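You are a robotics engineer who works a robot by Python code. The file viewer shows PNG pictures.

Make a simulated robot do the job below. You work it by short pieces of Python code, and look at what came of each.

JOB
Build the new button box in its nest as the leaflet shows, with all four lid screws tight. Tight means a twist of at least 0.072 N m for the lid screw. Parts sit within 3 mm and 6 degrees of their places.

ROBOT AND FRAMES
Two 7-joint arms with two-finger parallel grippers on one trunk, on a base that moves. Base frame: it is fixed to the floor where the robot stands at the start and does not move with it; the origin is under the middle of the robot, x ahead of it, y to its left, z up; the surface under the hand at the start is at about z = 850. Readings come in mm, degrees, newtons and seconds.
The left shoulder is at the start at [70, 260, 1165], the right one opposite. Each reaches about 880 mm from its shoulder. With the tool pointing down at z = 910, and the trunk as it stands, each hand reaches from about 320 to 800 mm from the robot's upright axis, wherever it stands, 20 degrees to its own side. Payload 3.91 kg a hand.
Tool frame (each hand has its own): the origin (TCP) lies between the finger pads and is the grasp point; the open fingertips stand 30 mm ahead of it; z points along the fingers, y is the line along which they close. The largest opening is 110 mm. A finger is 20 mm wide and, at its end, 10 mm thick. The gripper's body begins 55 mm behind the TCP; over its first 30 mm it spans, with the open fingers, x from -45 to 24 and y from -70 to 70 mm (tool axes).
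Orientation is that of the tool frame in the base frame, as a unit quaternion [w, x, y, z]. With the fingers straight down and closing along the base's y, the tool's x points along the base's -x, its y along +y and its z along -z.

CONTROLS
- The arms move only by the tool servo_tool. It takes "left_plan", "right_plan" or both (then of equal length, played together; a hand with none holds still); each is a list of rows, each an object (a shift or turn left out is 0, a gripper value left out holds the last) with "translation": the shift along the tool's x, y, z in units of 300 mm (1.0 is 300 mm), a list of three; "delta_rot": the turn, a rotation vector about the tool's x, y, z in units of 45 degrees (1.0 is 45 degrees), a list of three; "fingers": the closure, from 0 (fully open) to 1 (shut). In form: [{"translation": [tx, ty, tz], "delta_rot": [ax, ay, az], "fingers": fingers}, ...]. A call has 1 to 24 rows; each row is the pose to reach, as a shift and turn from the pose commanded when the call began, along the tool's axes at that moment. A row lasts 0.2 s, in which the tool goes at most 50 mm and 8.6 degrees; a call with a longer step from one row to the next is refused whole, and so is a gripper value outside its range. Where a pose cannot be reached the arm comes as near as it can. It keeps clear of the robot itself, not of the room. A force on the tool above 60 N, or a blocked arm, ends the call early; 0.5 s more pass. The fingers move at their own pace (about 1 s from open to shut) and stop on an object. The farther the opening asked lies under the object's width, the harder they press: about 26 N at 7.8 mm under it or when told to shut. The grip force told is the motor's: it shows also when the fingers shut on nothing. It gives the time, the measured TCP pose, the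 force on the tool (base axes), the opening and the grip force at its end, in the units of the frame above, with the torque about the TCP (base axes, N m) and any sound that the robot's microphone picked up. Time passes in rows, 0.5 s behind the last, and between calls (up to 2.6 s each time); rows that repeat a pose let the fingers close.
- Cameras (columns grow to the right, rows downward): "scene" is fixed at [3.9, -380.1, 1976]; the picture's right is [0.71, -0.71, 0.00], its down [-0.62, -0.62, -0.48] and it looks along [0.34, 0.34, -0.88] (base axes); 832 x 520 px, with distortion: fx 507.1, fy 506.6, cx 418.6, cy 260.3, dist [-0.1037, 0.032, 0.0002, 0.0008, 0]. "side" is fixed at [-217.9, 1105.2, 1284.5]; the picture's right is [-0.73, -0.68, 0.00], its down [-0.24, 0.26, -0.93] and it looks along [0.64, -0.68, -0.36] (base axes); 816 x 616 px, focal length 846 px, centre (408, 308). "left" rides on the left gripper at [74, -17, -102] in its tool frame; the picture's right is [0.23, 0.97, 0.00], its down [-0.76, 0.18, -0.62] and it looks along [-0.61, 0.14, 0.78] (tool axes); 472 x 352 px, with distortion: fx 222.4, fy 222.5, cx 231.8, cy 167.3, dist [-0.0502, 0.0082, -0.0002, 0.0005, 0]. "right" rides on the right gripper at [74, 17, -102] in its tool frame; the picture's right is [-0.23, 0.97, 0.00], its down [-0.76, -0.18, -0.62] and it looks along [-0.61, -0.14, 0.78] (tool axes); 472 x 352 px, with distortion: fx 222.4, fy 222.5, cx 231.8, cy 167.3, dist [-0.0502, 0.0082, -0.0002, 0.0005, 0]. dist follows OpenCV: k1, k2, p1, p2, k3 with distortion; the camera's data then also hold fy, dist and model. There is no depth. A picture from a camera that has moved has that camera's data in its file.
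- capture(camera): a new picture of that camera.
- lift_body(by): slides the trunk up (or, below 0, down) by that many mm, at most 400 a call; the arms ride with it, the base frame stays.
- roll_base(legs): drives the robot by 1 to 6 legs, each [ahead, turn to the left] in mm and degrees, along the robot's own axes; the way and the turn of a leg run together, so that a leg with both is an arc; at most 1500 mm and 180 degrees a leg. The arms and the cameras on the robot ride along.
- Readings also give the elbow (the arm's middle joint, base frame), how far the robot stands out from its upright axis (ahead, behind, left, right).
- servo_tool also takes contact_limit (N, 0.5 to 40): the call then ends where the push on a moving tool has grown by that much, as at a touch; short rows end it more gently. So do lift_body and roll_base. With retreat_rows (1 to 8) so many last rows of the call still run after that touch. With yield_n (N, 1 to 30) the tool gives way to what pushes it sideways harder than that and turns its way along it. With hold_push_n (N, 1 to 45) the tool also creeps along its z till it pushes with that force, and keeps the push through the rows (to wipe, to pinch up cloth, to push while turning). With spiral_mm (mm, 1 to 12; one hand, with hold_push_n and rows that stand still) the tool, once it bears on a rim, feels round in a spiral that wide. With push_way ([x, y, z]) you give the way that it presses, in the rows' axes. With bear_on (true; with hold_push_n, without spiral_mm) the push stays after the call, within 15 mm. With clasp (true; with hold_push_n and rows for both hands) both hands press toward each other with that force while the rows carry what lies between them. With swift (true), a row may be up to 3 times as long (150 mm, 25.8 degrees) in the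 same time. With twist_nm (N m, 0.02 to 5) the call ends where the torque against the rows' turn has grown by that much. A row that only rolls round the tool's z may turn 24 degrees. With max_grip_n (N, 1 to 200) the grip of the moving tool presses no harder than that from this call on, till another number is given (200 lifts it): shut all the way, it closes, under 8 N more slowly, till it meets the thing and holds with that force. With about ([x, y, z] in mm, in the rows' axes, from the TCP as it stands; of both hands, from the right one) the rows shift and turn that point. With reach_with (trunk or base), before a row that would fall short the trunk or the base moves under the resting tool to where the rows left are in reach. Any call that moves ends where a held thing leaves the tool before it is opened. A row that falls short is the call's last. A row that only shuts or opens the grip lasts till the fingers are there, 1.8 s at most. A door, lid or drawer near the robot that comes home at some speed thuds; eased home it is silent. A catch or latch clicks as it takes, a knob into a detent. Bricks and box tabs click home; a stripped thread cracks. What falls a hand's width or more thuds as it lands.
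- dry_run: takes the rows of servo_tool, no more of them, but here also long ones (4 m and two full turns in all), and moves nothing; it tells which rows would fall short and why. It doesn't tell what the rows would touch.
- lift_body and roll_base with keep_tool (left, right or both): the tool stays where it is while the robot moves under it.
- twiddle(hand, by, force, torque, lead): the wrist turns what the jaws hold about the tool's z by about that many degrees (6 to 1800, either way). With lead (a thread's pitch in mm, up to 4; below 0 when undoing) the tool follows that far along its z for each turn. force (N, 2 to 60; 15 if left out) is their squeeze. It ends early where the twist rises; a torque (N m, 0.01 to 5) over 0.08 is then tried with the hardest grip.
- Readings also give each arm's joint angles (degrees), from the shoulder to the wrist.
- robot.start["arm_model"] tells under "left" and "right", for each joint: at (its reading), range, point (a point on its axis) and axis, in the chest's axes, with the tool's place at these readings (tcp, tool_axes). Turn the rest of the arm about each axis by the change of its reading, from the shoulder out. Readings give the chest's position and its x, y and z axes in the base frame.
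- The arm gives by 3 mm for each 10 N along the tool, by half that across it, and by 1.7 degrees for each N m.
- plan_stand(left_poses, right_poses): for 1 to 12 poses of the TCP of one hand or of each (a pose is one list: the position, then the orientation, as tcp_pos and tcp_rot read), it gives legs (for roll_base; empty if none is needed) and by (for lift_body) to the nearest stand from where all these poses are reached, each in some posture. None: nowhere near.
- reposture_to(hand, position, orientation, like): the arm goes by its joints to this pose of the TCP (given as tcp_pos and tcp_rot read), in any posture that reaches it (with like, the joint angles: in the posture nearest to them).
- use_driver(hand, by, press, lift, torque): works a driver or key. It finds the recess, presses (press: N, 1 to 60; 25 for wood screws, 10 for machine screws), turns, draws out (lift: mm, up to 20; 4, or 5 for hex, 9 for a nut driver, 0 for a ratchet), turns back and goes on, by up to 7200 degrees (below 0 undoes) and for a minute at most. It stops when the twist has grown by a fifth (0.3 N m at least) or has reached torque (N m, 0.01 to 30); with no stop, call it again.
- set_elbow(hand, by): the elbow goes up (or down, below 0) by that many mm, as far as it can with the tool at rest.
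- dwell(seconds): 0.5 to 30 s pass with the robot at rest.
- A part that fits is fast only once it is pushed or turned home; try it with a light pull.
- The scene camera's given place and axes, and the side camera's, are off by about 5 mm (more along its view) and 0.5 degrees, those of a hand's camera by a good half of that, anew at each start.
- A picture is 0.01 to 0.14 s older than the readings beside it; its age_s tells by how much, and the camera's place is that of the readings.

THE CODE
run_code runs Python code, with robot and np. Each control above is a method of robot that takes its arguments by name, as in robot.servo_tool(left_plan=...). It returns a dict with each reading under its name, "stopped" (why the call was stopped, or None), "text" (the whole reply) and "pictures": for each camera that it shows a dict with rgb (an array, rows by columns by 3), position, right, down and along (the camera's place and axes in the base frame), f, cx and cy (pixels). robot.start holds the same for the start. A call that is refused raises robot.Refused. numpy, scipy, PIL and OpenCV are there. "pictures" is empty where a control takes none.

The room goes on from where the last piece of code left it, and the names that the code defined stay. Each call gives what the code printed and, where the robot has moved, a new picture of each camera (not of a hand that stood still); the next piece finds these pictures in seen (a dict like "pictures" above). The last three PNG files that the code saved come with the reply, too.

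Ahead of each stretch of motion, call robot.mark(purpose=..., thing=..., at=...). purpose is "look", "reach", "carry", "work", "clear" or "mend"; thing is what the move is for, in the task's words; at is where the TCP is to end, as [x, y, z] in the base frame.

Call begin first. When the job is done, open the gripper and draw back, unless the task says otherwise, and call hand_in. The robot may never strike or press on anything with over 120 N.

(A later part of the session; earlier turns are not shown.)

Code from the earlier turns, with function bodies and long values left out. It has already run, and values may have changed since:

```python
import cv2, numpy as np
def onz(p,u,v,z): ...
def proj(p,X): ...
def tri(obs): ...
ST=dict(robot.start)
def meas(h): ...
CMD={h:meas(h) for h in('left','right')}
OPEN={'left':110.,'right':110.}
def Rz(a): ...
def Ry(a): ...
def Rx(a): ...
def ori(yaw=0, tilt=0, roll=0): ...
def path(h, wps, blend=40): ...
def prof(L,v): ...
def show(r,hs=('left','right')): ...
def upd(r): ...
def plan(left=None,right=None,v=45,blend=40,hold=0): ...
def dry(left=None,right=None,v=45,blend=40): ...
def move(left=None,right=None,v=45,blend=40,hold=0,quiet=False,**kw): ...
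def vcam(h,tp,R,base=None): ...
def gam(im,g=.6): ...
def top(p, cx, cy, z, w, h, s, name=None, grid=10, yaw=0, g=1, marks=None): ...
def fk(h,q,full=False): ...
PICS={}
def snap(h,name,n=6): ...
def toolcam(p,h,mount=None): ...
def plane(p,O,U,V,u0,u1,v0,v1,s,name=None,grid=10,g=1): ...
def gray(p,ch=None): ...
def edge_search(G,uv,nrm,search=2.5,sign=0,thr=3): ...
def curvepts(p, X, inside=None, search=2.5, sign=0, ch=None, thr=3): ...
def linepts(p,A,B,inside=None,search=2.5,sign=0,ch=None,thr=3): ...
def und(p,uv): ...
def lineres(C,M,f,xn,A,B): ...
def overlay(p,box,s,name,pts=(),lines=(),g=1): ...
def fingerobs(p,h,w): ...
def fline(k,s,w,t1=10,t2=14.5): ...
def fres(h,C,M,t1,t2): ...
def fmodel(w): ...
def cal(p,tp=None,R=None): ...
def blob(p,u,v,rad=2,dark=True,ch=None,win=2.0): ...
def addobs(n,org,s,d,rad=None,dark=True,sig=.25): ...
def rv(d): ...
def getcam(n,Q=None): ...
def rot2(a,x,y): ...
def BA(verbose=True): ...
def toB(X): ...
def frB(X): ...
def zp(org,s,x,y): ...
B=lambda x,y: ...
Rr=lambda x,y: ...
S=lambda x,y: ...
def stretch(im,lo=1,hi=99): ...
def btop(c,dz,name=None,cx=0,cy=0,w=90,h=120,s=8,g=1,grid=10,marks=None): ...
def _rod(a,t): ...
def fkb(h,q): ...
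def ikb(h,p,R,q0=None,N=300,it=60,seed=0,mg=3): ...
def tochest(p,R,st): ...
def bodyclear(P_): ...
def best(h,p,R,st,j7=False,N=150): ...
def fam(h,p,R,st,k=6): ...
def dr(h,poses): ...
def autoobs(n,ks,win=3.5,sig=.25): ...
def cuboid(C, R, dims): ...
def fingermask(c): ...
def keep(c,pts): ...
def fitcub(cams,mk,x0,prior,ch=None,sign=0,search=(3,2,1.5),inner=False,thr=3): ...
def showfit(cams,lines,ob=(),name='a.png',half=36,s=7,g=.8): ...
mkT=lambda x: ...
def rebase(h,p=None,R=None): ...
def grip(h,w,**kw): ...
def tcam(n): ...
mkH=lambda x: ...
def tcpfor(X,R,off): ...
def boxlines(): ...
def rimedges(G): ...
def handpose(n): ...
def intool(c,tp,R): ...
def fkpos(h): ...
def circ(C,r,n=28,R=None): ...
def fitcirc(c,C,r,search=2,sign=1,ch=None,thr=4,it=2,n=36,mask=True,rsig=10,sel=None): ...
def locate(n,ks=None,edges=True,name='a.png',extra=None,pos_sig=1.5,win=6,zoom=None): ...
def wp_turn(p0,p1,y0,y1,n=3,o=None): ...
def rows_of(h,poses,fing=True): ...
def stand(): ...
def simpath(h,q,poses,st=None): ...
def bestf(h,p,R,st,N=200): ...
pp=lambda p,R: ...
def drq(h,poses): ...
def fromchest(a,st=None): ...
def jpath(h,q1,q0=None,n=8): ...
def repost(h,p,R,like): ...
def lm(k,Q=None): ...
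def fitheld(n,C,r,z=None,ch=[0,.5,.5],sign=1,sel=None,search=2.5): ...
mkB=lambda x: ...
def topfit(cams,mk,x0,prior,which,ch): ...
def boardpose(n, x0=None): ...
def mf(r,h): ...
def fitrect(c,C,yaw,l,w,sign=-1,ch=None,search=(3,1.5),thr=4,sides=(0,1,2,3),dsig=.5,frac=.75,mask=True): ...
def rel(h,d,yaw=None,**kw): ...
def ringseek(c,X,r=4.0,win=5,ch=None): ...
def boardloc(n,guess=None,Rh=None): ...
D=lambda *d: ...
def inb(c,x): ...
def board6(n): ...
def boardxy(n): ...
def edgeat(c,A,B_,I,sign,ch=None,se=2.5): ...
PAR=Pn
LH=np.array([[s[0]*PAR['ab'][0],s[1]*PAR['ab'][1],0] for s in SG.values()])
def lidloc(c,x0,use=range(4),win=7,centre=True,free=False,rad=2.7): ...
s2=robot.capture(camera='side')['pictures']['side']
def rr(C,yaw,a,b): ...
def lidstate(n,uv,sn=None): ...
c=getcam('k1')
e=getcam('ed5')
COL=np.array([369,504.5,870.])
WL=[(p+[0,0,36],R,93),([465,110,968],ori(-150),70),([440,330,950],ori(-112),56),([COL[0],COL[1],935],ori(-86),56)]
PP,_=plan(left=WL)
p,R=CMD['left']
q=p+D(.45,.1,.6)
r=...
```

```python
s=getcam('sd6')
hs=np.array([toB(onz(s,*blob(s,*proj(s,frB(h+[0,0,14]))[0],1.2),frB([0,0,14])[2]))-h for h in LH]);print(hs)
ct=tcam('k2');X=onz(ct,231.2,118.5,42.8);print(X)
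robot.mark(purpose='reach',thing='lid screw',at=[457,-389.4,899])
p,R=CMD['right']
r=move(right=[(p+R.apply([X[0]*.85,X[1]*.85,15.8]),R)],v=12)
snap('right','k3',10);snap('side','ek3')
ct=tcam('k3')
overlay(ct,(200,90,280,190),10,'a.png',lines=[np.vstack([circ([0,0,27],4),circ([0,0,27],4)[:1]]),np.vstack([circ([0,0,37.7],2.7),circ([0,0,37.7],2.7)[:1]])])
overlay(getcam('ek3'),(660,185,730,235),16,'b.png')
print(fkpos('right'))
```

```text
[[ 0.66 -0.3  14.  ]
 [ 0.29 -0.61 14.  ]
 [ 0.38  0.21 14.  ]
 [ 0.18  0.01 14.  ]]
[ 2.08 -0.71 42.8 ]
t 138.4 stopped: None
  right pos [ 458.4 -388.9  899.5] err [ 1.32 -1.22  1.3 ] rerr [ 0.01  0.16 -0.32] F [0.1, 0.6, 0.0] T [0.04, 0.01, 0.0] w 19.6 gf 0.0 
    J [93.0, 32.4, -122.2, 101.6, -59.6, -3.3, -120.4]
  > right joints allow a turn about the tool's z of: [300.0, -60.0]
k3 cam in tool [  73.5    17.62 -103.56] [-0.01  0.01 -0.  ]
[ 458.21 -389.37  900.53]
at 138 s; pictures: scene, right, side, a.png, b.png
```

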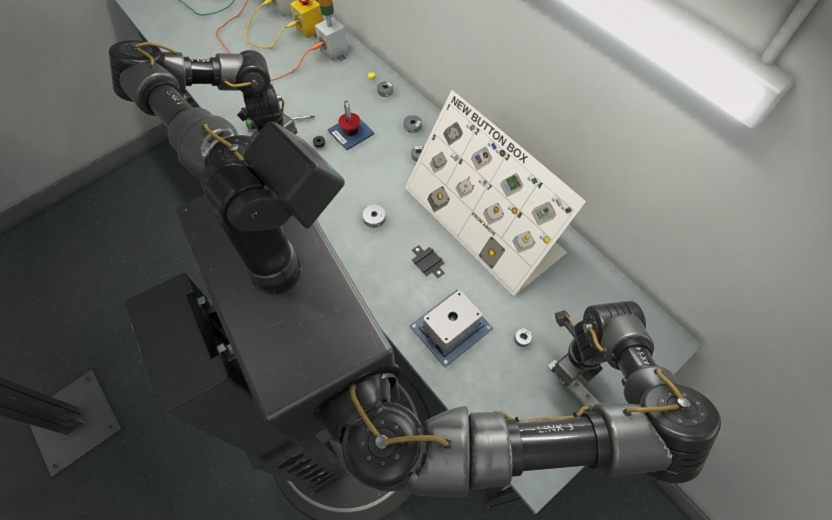

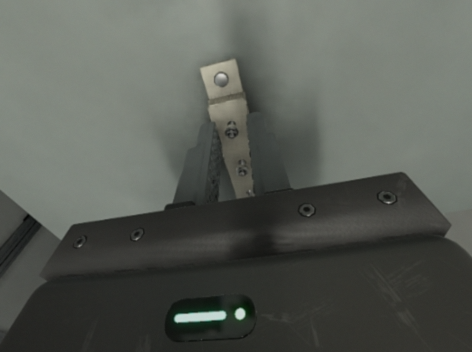

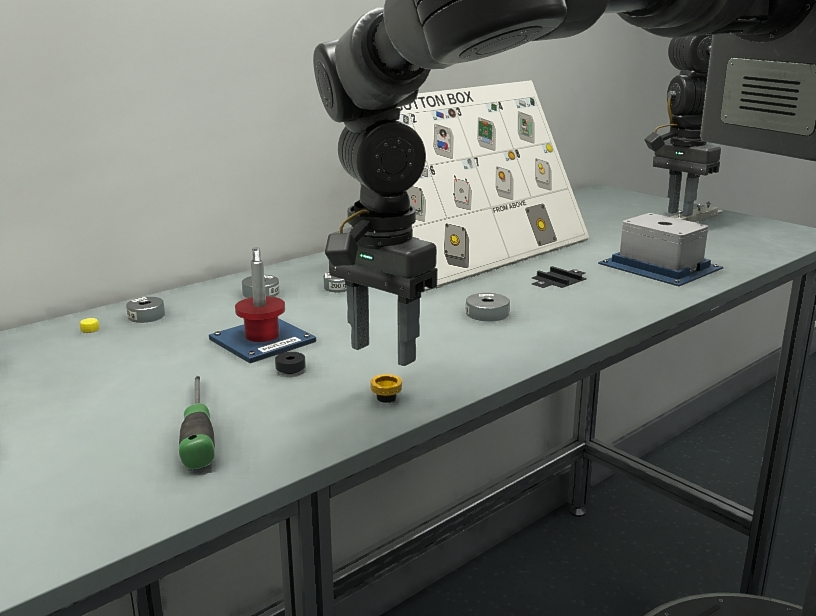

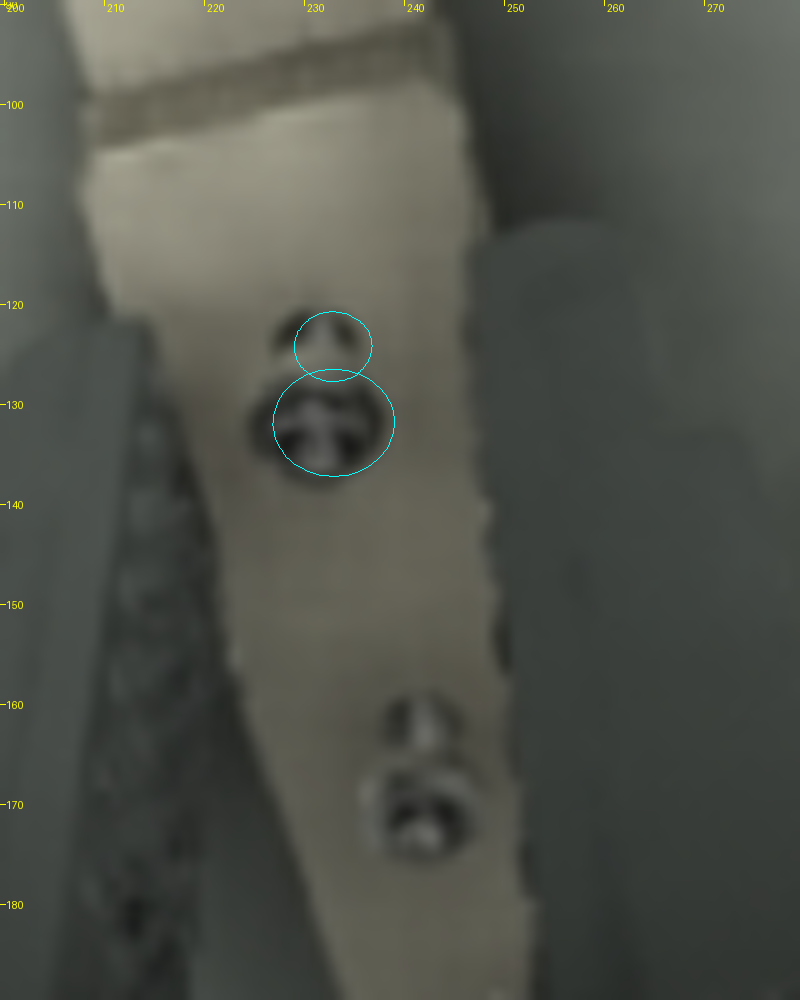

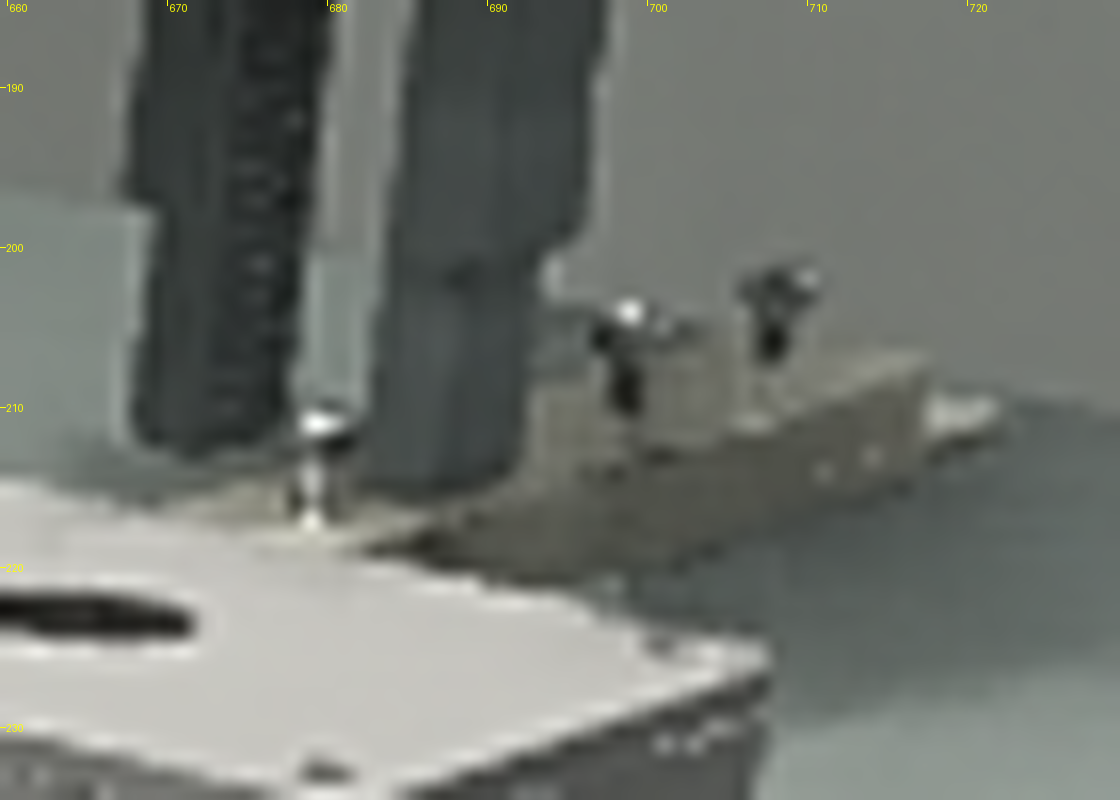

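```python
for z in (26,27,28,29):
    A,B_=onz(ct,231.5,132.5,z),onz(ct,241.7,170.9,z);print(z,A,B_,np.linalg.norm(A-B_))
for z in (30,31,32):
    print(z,onz(ct,214.3,121.5,z),onz(ct,246.3,113.8,z))
k2=tcam('k2')
ua=blob(PICS['k2'],221.5,69.3,5,dark=False);ub=blob(PICS['k3'],221.5,79,5,dark=False,win=4);print(ua,ub)
f=fitcirc(k2,onz(k2,221.5,69.3,63),4.8,1.5,1,thr=5,mask=False);print(f[:2])
for dz in (15,15.5,16):
    f=fitcirc(ct,onz(ct,221.5,79,63-dz),4.8,1.5,1,thr=5,mask=False);print(dz,f[:2])
overlay(ct,(190,50,280,200),7,'a.png',g=.6,lines=[[[10,s_*9.8,-20],[10,s_*9.8,30],[-10,s_*9.8,30]] for s_ in(1,-1)]+[[[10,s_*9.8,30],[10,s_*19.8,30]] for s_ in(1,-1)])
```

```text
26 [ 0.35 -0.88 26.  ] [-32.97  -0.92  26.  ] 33.311667564062155
27 [-0.21 -1.01 27.  ] [-33.78  -1.05  27.  ] 33.57291635062809
28 [-0.76 -1.14 28.  ] [-34.6   -1.18  28.  ] 33.83416513719401
29 [-1.32 -1.27 29.  ] [-35.41  -1.31  29.  ] 34.09541392375994
30 [  8.63 -10.44  30.  ] [ 9.19 10.86 30.  ]
31 [  8.16 -10.64  31.  ] [ 8.72 10.82 31.  ]
32 [  7.68 -10.84  32.  ] [ 8.25 10.79 32.  ]
(np.float64(222.125), np.float64(67.625)) (np.float64(221.0), np.float64(76.25))
(array([30.47, -0.98, 63.  ]), np.float64(5.212121814068037))
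15 (array([28.83, -1.41, 48.  ]), np.float64(5.128579704646108))
15.5 (array([28.97, -1.35, 47.5 ]), np.float64(5.111203412601197))
16 (array([29.11, -1.29, 47.  ]), np.float64(5.09405113317645))
at 138 s; pictures: a.png
```

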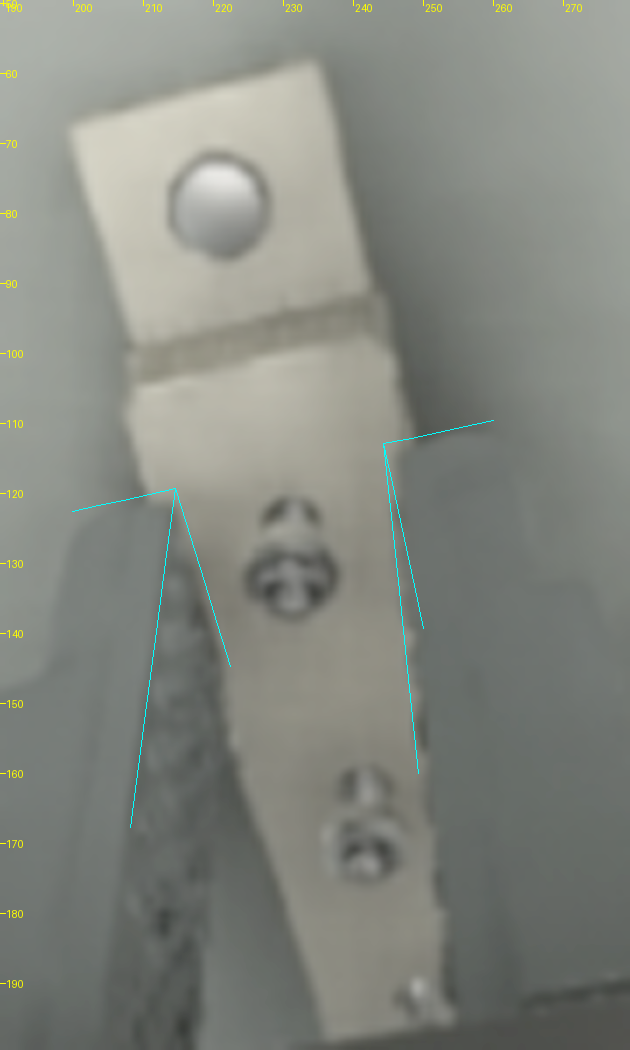

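```python
p,R=CMD['right'];q=p+R.apply([0,-.85,0])
r=upd(robot.servo_tool(right_plan=rows_of('right',[(q,R,15),(q,R,0)]),max_grip_n=20));CMD['right']=(q,R);OPEN['right']=0;show(r,['right'])
snap('right','k4',10);snap('side','ek4')
ct=tcam('k4')
def ring(C,r,R=None): c_=circ(C,r,28,R);return np.vstack([c_,c_[:1]])
overlay(ct,(200,90,280,190),10,'a.png',g=.6,pts=list(proj(ct,[[0,0,27],[0,0,37.7]])))
overlay(getcam('ek4'),(660,185,730,235),16,'b.png')
```

```text
t 139.6 stopped: None
  right pos [ 457.9 -389.8  899.7] err [ 1.66 -2.21  1.5 ] rerr [ 0.01  0.16 -0.32] F [0.2, 0.4, -0.4] T [0.01, 0.0, -0.03] w 8.0 gf 18.3 
    J [93.0, 32.5, -122.2, 101.9, -59.6, -3.5, -120.3]
  > right joints allow a turn about the tool's z of: [300.0, -60.0]
k4 cam in tool [  74.43   16.92 -102.56] [ 0.02 -0.02 -0.03]
at 140 s; pictures: scene, right, side, a.png, b.png
```

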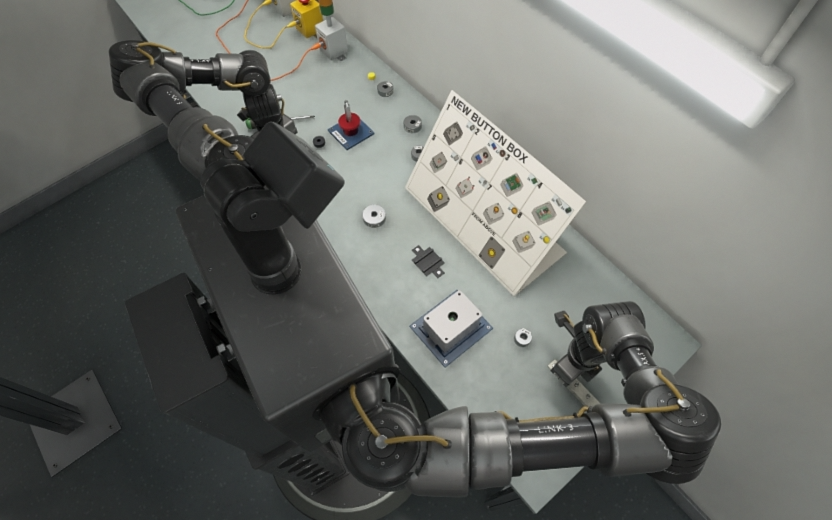

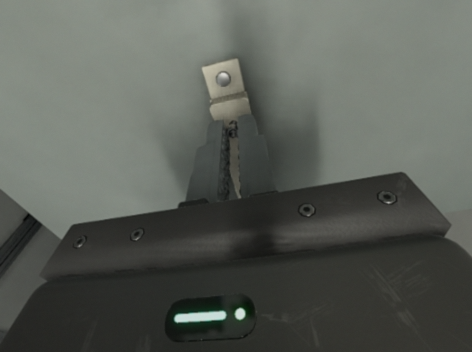

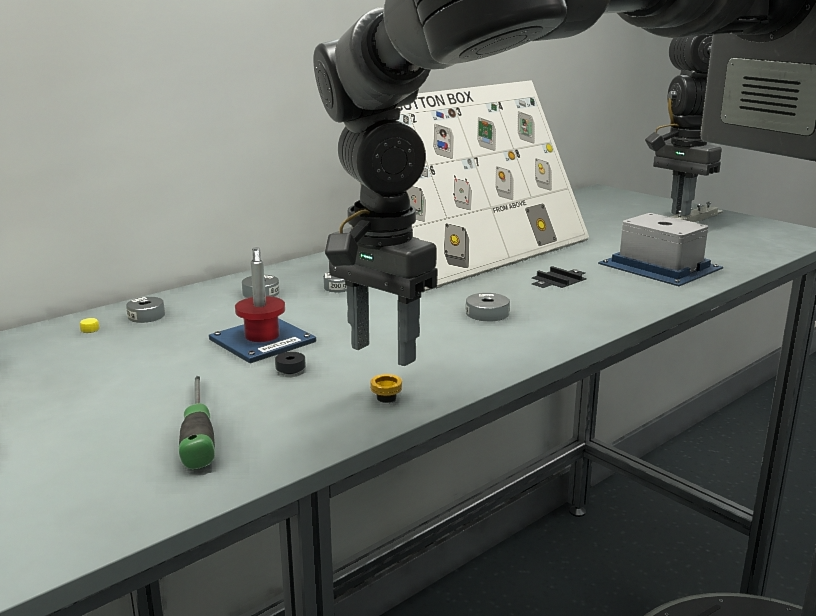

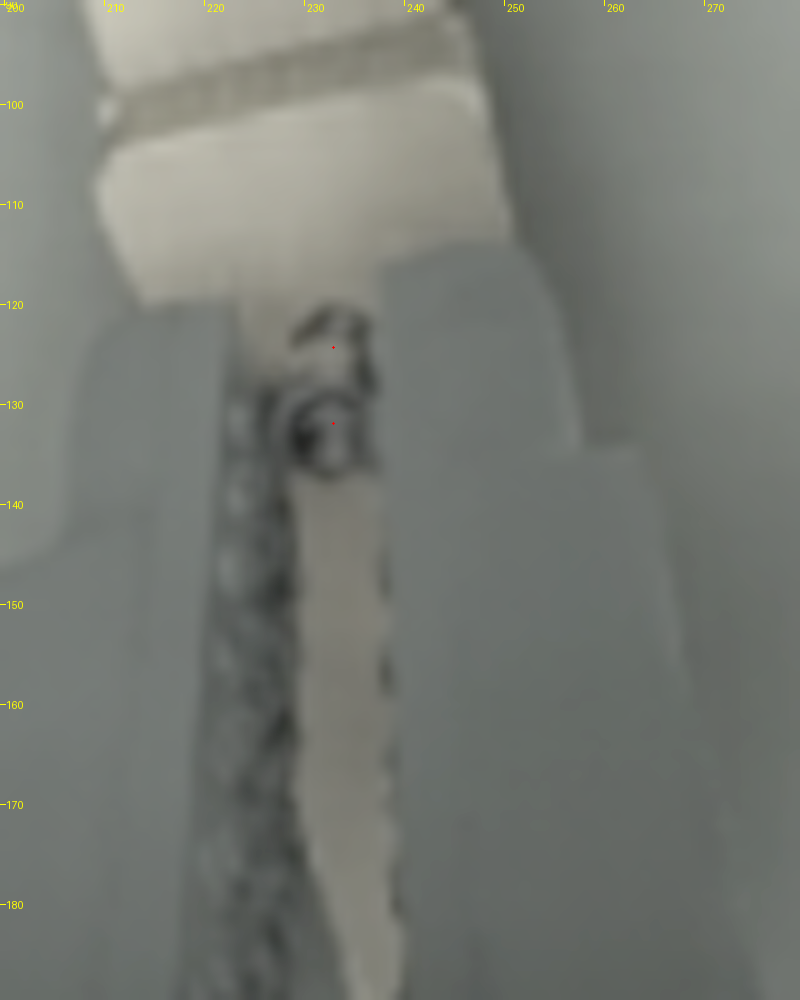

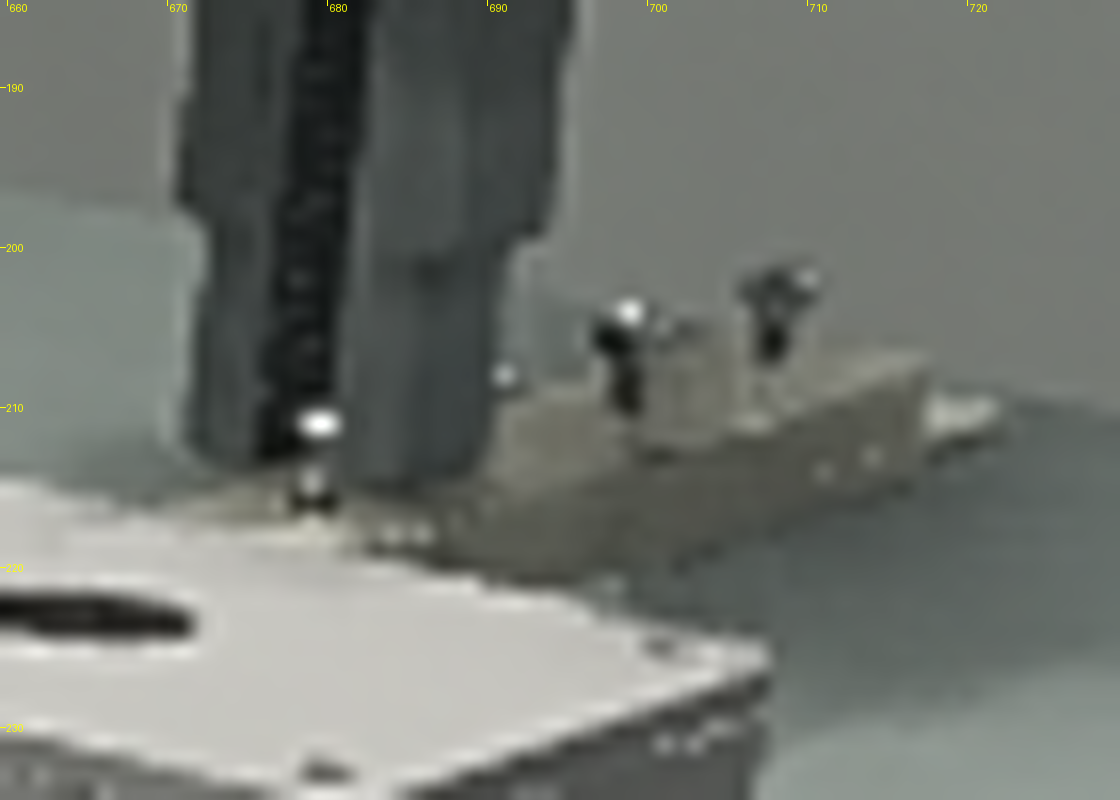

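```python
LZ=14.1
HOLE={k:frB(LH[i]+[.3,-.15,LZ]) for i,k in enumerate(['FL','FR','NL','NR'])}
RS=ori(-96)
p,R=CMD['right'];PICK1=p.copy()
H=HOLE['FR']
WR=[(p+[0,0,45],R),([440,-290,980],RS),(H+[0,0,48.5+8],RS)]
print(drq('right',WR))
robot.mark(purpose='carry',thing='lid screw',at=(H+[0,0,35]).tolist())
r=move(right=WR,v=36,blend=22)
snap('right','k5',10);snap('side','ek5')
ct=tcam('k5')
overlay(ct,(200,90,280,160),12,'a.png',g=.7,pts=list(proj(ct,[[0,0,27],[0,0,48.5]])))
overlay(getcam('ek5'),(620,180,690,230),16,'b.png')
```

```text
every row is in reach
t 142.1 stopped: None
  right pos [ 409.  -164.2  977.6] err [ 2.78 -0.22  1.3 ] rerr [-0.07  0.25 -0.32] F [0.2, 0.9, 0.4] T [0.0, 0.02, 0.0] w 8.0 gf 18.3 
    J [98.3, 5.8, -110.2, 118.6, -69.1, -1.6, -76.9]
  > right joints allow a turn about the tool's z of: [250.0, -90.0]
k5 cam in tool [  73.27   15.88 -103.29] [0.02 0.11 0.01]
at 142 s; pictures: scene, right, side, a.png, b.png
```

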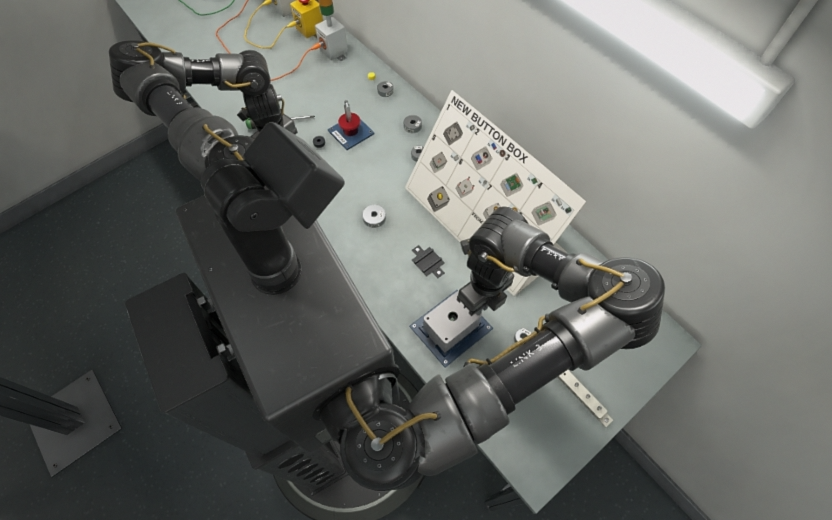

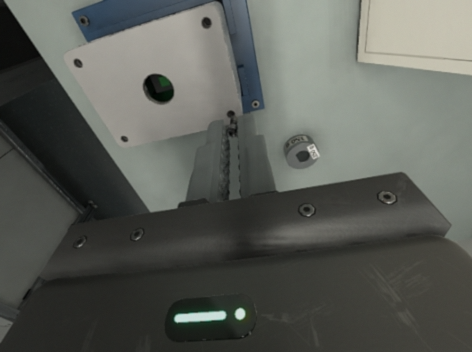

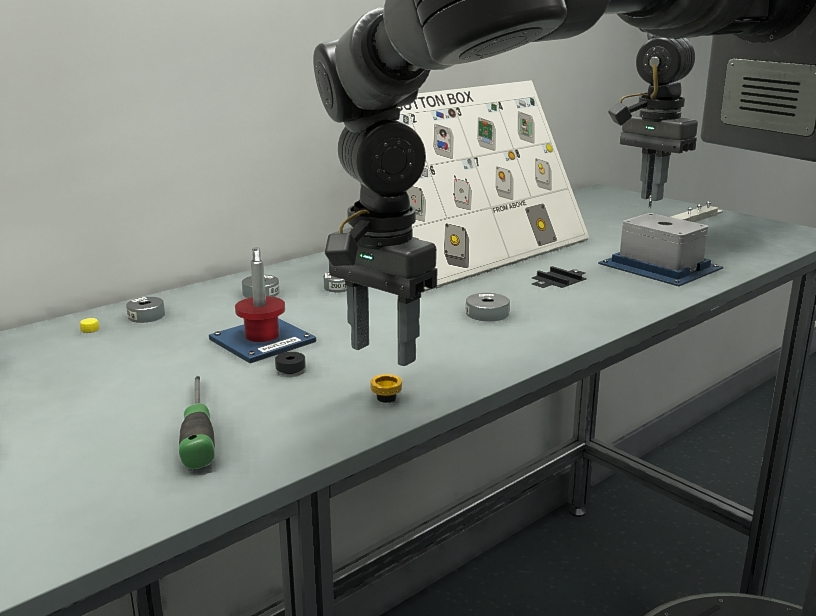

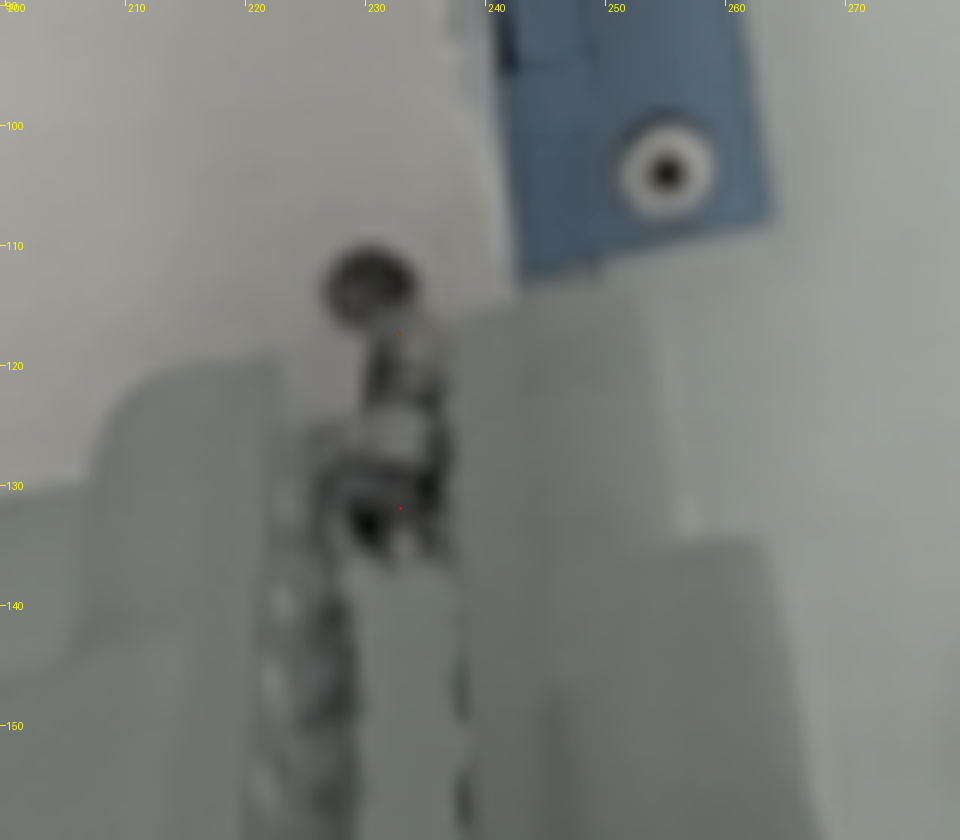

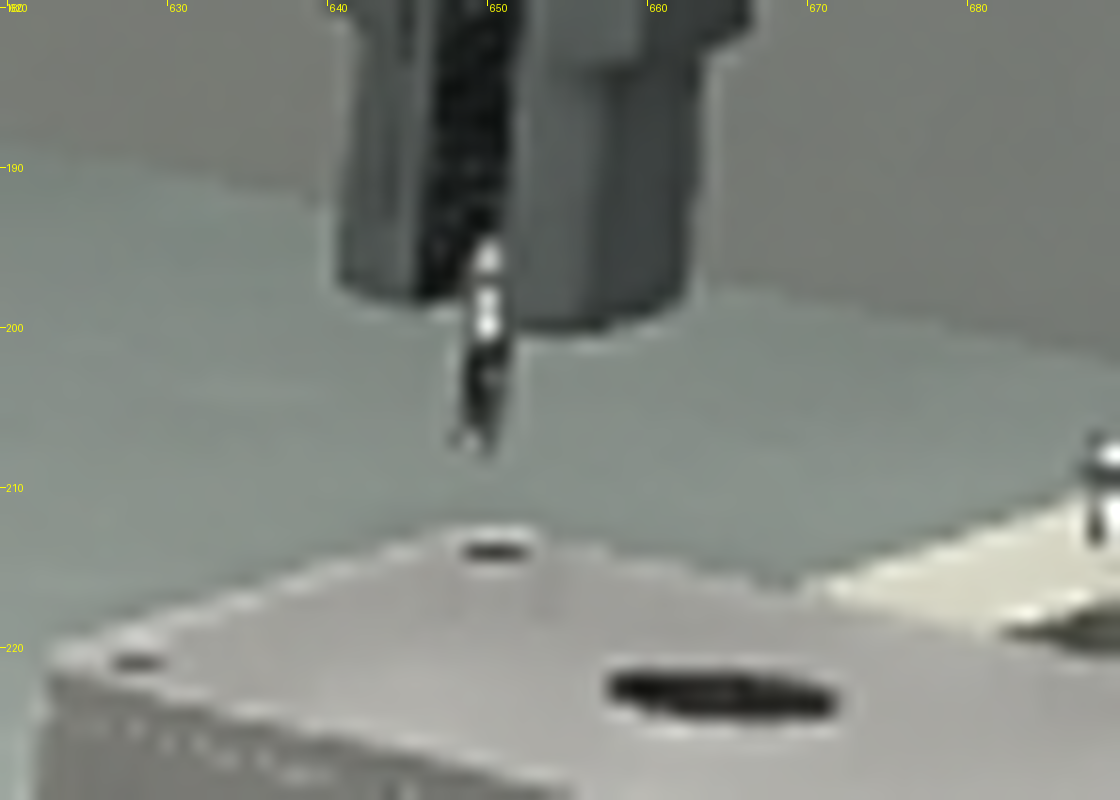

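```python
HK=['FL','FR','NL','NR']
def lidrel(n,use=range(4),free=False,centre=True,pic=None):
    p=PICS[n];c=getcam(n);x,Rl=lidloc(c,np.r_[frB([.3,-.15,LZ]),PAR['box'][3]],use=use,rad=3.0,free=free,centre=centre)
    out={k:x[:3]+Rl.apply(LH[i]) for i,k in enumerate(HK)};out['C']=x[:3].copy()
    if pic: overlay(c,(40,0,400,200),3,pic,lines=[ring(v,3) for v in out.values()]+[ring(out['C'],11.2)],g=.8)
    return {k:p['R'].inv().apply(v-p['tcp']) for k,v in out.items()},p['R'].inv()*Rl
o,Rl=lidrel('k5',use=[0,2,3]);print(o['FR'],Rl.apply([0,0,-1]))
o,Rl=lidrel('k5',free=True,pic='a.png');print(o['FR'],Rl.apply([0,0,-1]))
print(onz(ct,230.3,113.6,o['FR'][2]))
for z in (47,48,49): print(onz(ct,233.2,118.2,z))
e=getcam('ek5');print(proj(e,[HOLE['FR'],HOLE['FR']+[0,0,10],HOLE['FR']+[2,0,10],HOLE['FR']+[2,0,30]]))
```

```text
lid [ 363.64 -129.59  919.62   -5.69    0.      0.02] n 4 rms px 0.07 radii [ 2.98  2.87  2.91 11.13]
[-1.13 -2.05 58.01] [0. 0. 1.]
 lid [ 363.58 -129.61  919.48   -5.71   -0.05    0.11] n 5 rms px 0.08 radii [ 2.98  2.97  2.87  2.91 11.15]
[-1.17 -2.12 58.19] [0. 0. 1.]
[-1.09 -2.21 58.19]
[-0.03  0.28 47.  ]
[-0.51  0.17 48.  ]
[-0.98  0.07 49.  ]
[[650.63 214.15]
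 [651.25 208.24]
 [650.14 208.03]
 [651.38 196.12]]
at 142 s; pictures: a.png
```

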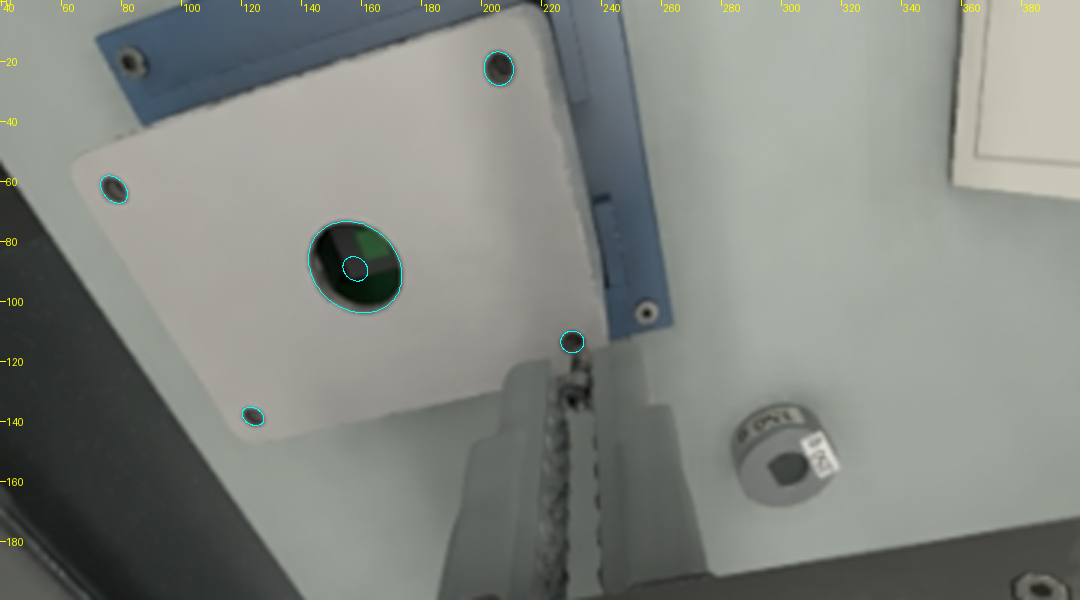

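```python
def trel(h,d,**kw):
    p,R=CMD[h];return move(**{h:[(p+R.apply(d),R)]},**kw)
r=trel('right',[-1.0,-2.1,7.5],v=6)
snap('right','k6',10);snap('side','ek6')
o,Rl=lidrel('k6',use=[0,2,3]);print(o['FR'])
ct=tcam('k6')
overlay(ct,(200,90,280,160),12,'a.png',g=.7,pts=list(proj(ct,[[0,0,27],[0,0,47.5]])),lines=[ring(o['FR'],3)])
overlay(getcam('ek6'),(620,180,690,230),16,'b.png')
```

```text
t 142.9 stopped: None
  right pos [ 406.4 -165.5  969.5] err [ 2.37 -0.74  0.7 ] rerr [-0.07  0.25 -0.32] F [0.3, 0.3, 0.3] T [0.0, -0.03, 0.0] w 8.0 gf 18.2 
    J [97.3, 6.0, -110.9, 118.6, -68.9, -2.8, -77.2]
  > right joints allow a turn about the tool's z of: [250.0, -90.0]
k6 cam in tool [  72.99   16.92 -102.09] [-0.01  0.05 -0.07]
 lid [ 363.09 -128.51  919.69   -5.75   -0.04    0.03] n 4 rms px 0.09 radii [ 2.97  2.85  2.84 11.12]
[ 1.41 -0.34 49.81]
at 143 s; pictures: scene, right, side, a.png, b.png
```

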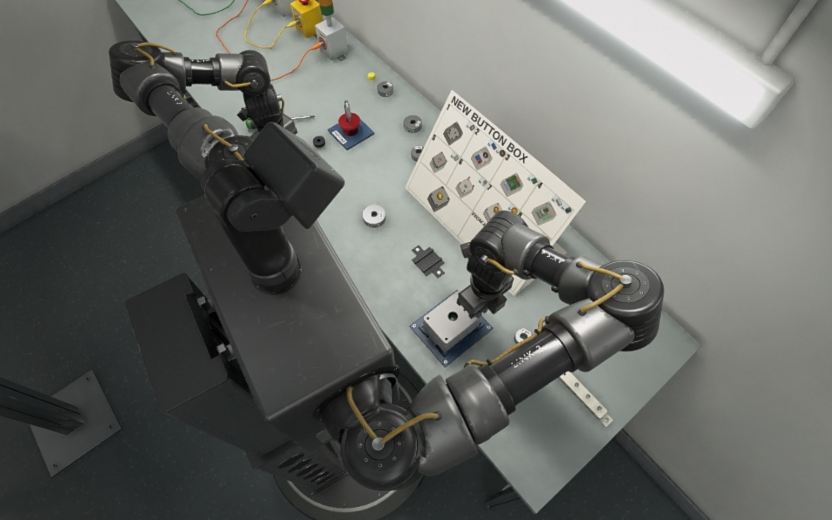

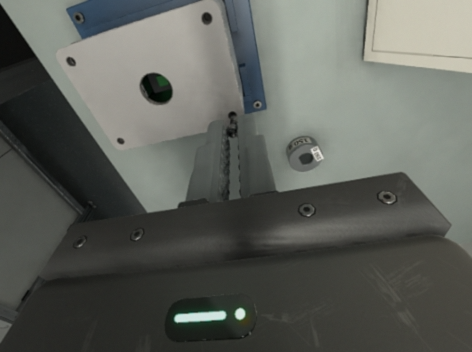

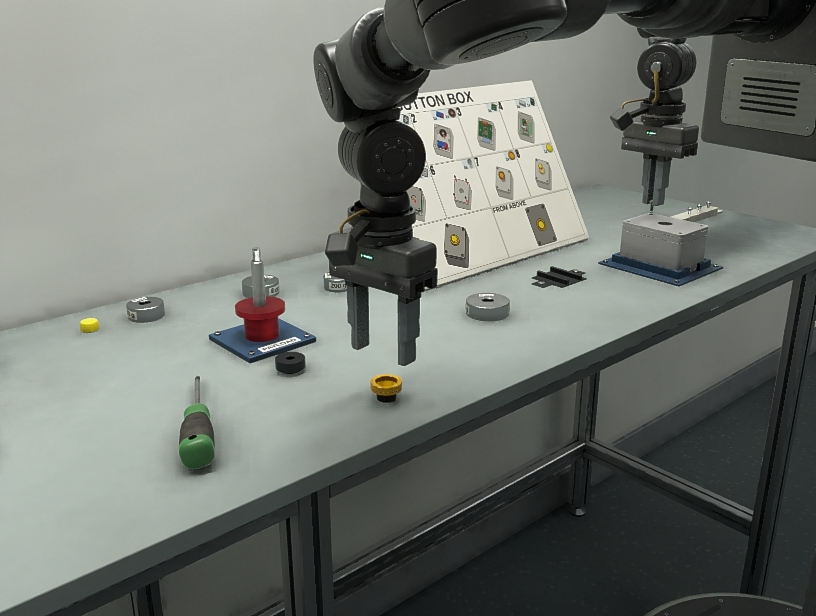

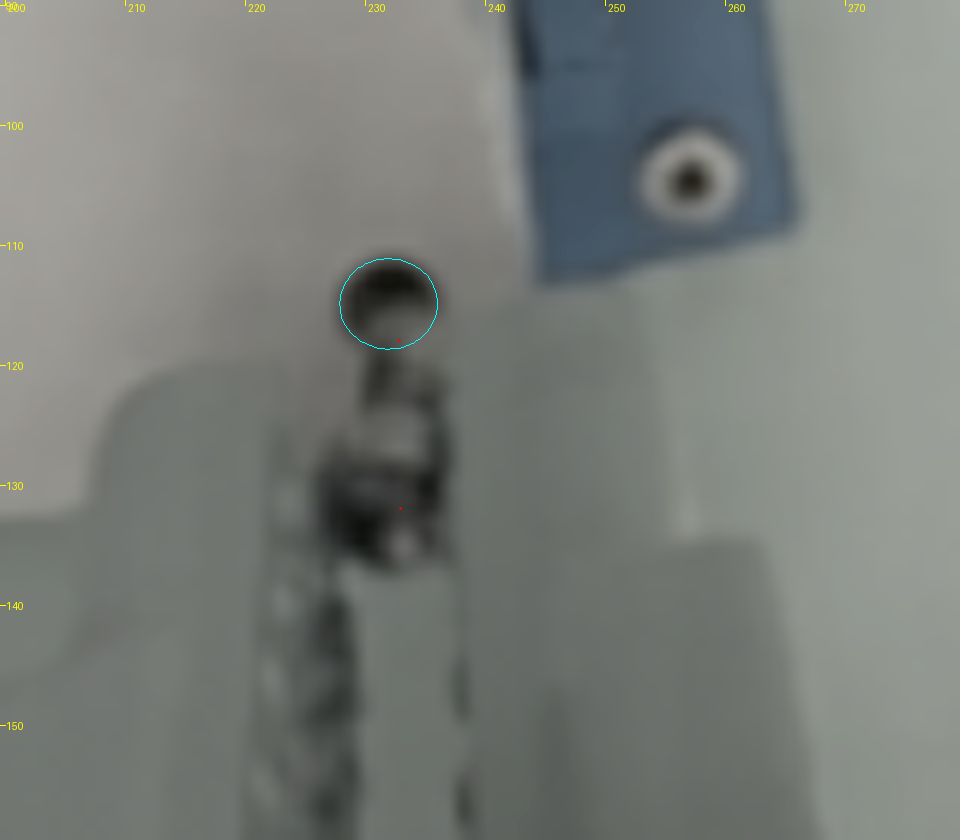

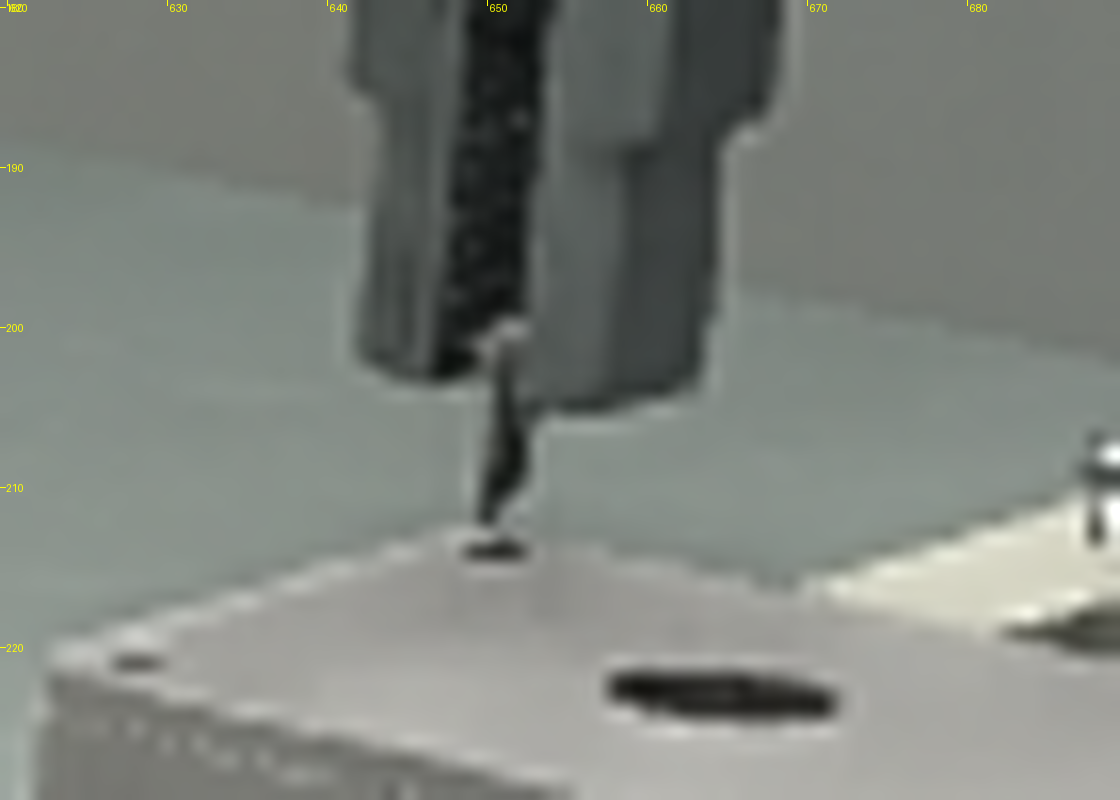

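```python
def trows(h,ds,**kw):
    p,R=CMD[h];P_=[(p+R.apply(d[:3]),R*Rz(d[3]) if len(d)>3 else R,d[4] if len(d)>4 else None) for d in ds]
    r=upd(robot.servo_tool(**{h+'_plan':rows_of(h,P_)},**kw));CMD[h]=P_[-1][:2]
    if P_[-1][2] is not None: OPEN[h]=P_[-1][2]
    show(r,[h])
    if r['stopped'] or 'hold_push_n' in kw or 'yield_n' in kw: CMD[h]=meas(h)
    return r
r=trows('right',[(1.1,-.45,.8)])
snap('right','k7',10)
o,Rl=lidrel('k7',use=[0,2,3]);print(o['FR'])
ct=tcam('k7')
overlay(ct,(200,90,280,160),12,'a.png',g=.7,pts=list(proj(ct,[[0,0,27],[0,0,47.5]])),lines=[ring(o['FR'],3)]);0
```

```text
t 143.3 stopped: None
  right pos [ 407.1 -163.7  967.9] err [ 3.4  -0.08 -0.1 ] rerr [-0.07  0.25 -0.32] F [0.4, -0.1, 0.3] T [0.03, 0.02, 0.01] w 8.0 gf 18.2 
    J [97.3, 5.8, -110.9, 118.5, -68.9, -2.8, -77.1]
  > right joints allow a turn about the tool's z of: [250.0, -90.0]
k7 cam in tool [  72.4    17.07 -105.69] [-0.09  0.13  0.04]
 lid [ 363.67 -128.24  918.24   -5.64   -0.04    0.01] n 4 rms px 0.05 radii [ 2.94  2.87  2.85 11.13]
[-0.05 -0.23 49.65]
at 143 s; pictures: scene, side, a.png
```

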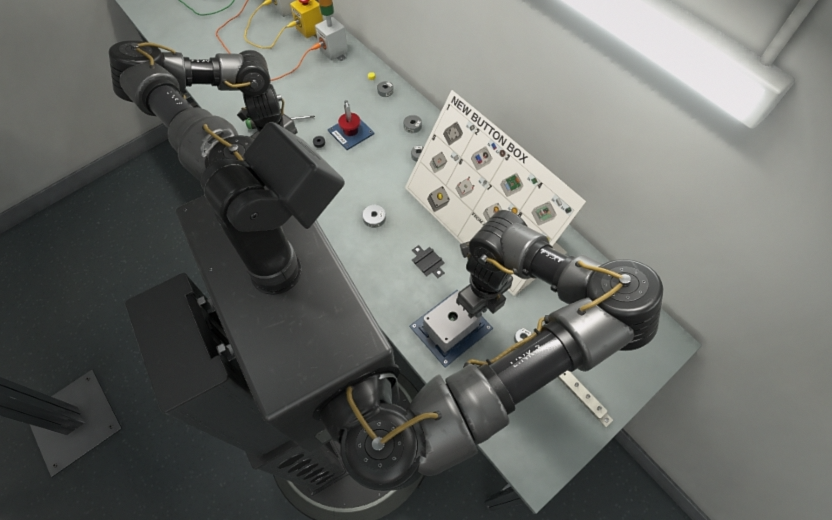

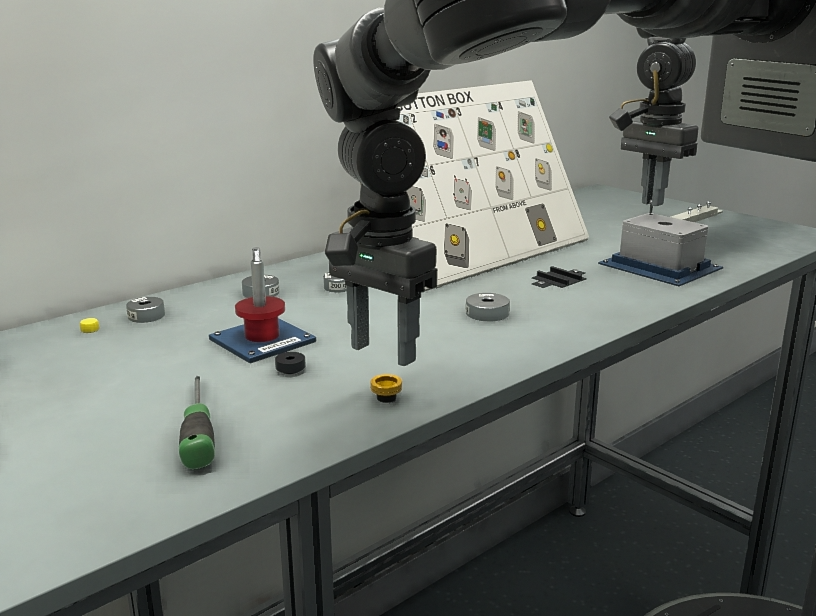

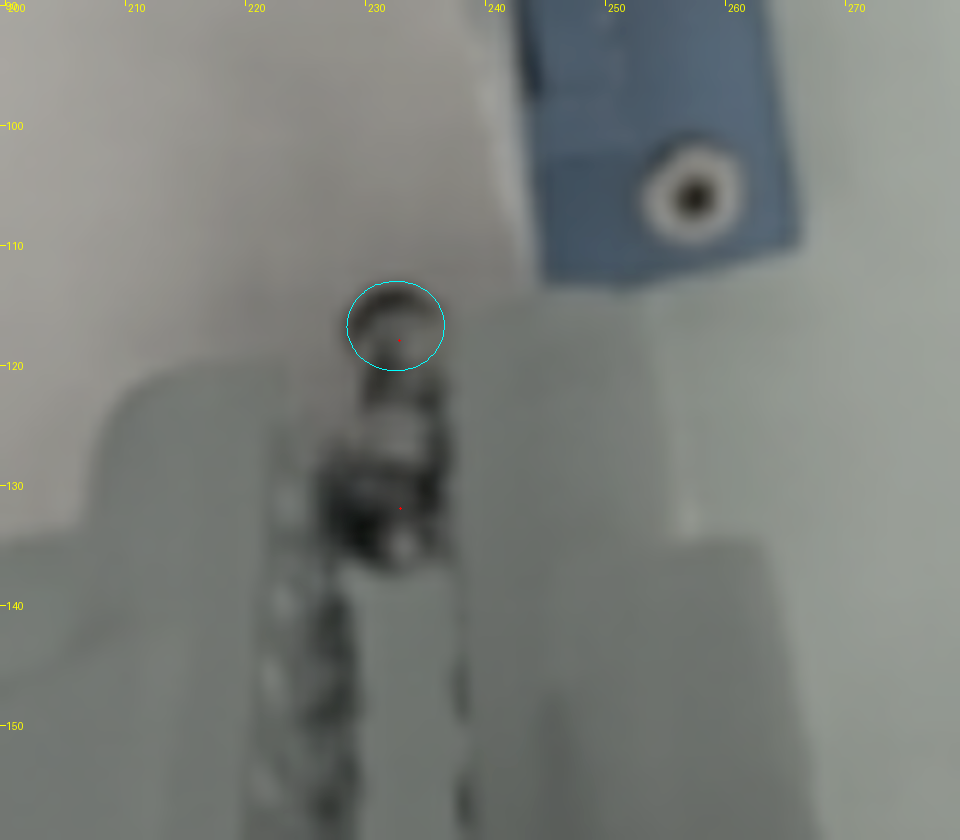

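```python
r=trows('right',[(0.05,-.25,z) for z in (1.5,3,4.5,7,10,12.5,14.5,16,17.2,18.2)],contact_limit=3)
snap('right','k8',10);snap('side','ek8')
o,Rl=lidrel('k8',use=[0,2,3]);print(o['FR'])
ct=tcam('k8')
overlay(ct,(200,90,280,160),12,'a.png',g=.7,pts=list(proj(ct,[[0,0,27]])),lines=[ring(o['FR'],3)])
overlay(getcam('ek8'),(620,180,690,230),16,'b.png');0
```

```text
t 146.1 stopped: stopped in row 10 (right hand): the force on the tool changed by as much as was asked; the commanded pose now lies on the row's line, as far along as the tool got
  right pos [ 406.1 -166.2  951.9] err [ 2.65 -2.66  2.1 ] rerr [-0.07  0.25 -0.32] F [0.2, -1.6, 1.3] T [0.01, 0.0, 0.0] w 8.0 gf 18.3 
    J [95.2, 5.5, -112.1, 117.2, -68.4, -4.8, -78.2]
  > right joints allow a turn about the tool's z of: [250.0, -90.0]
  > stopped in row 10 (right hand): the force on the tool changed by as much as was asked; the commanded pose now lies on the row's line, as far along as the tool got
k8 cam in tool [  74.49   17.75 -104.7 ] [-0.07  0.01  0.03]
 lid [ 362.75 -130.52  918.87   -6.35    0.01   -0.01] n 4 rms px 0.03 radii [ 2.92  2.86  2.83 11.17]
[-0.42 -0.63 33.03]
at 146 s; pictures: scene, right, side, a.png, b.png
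```

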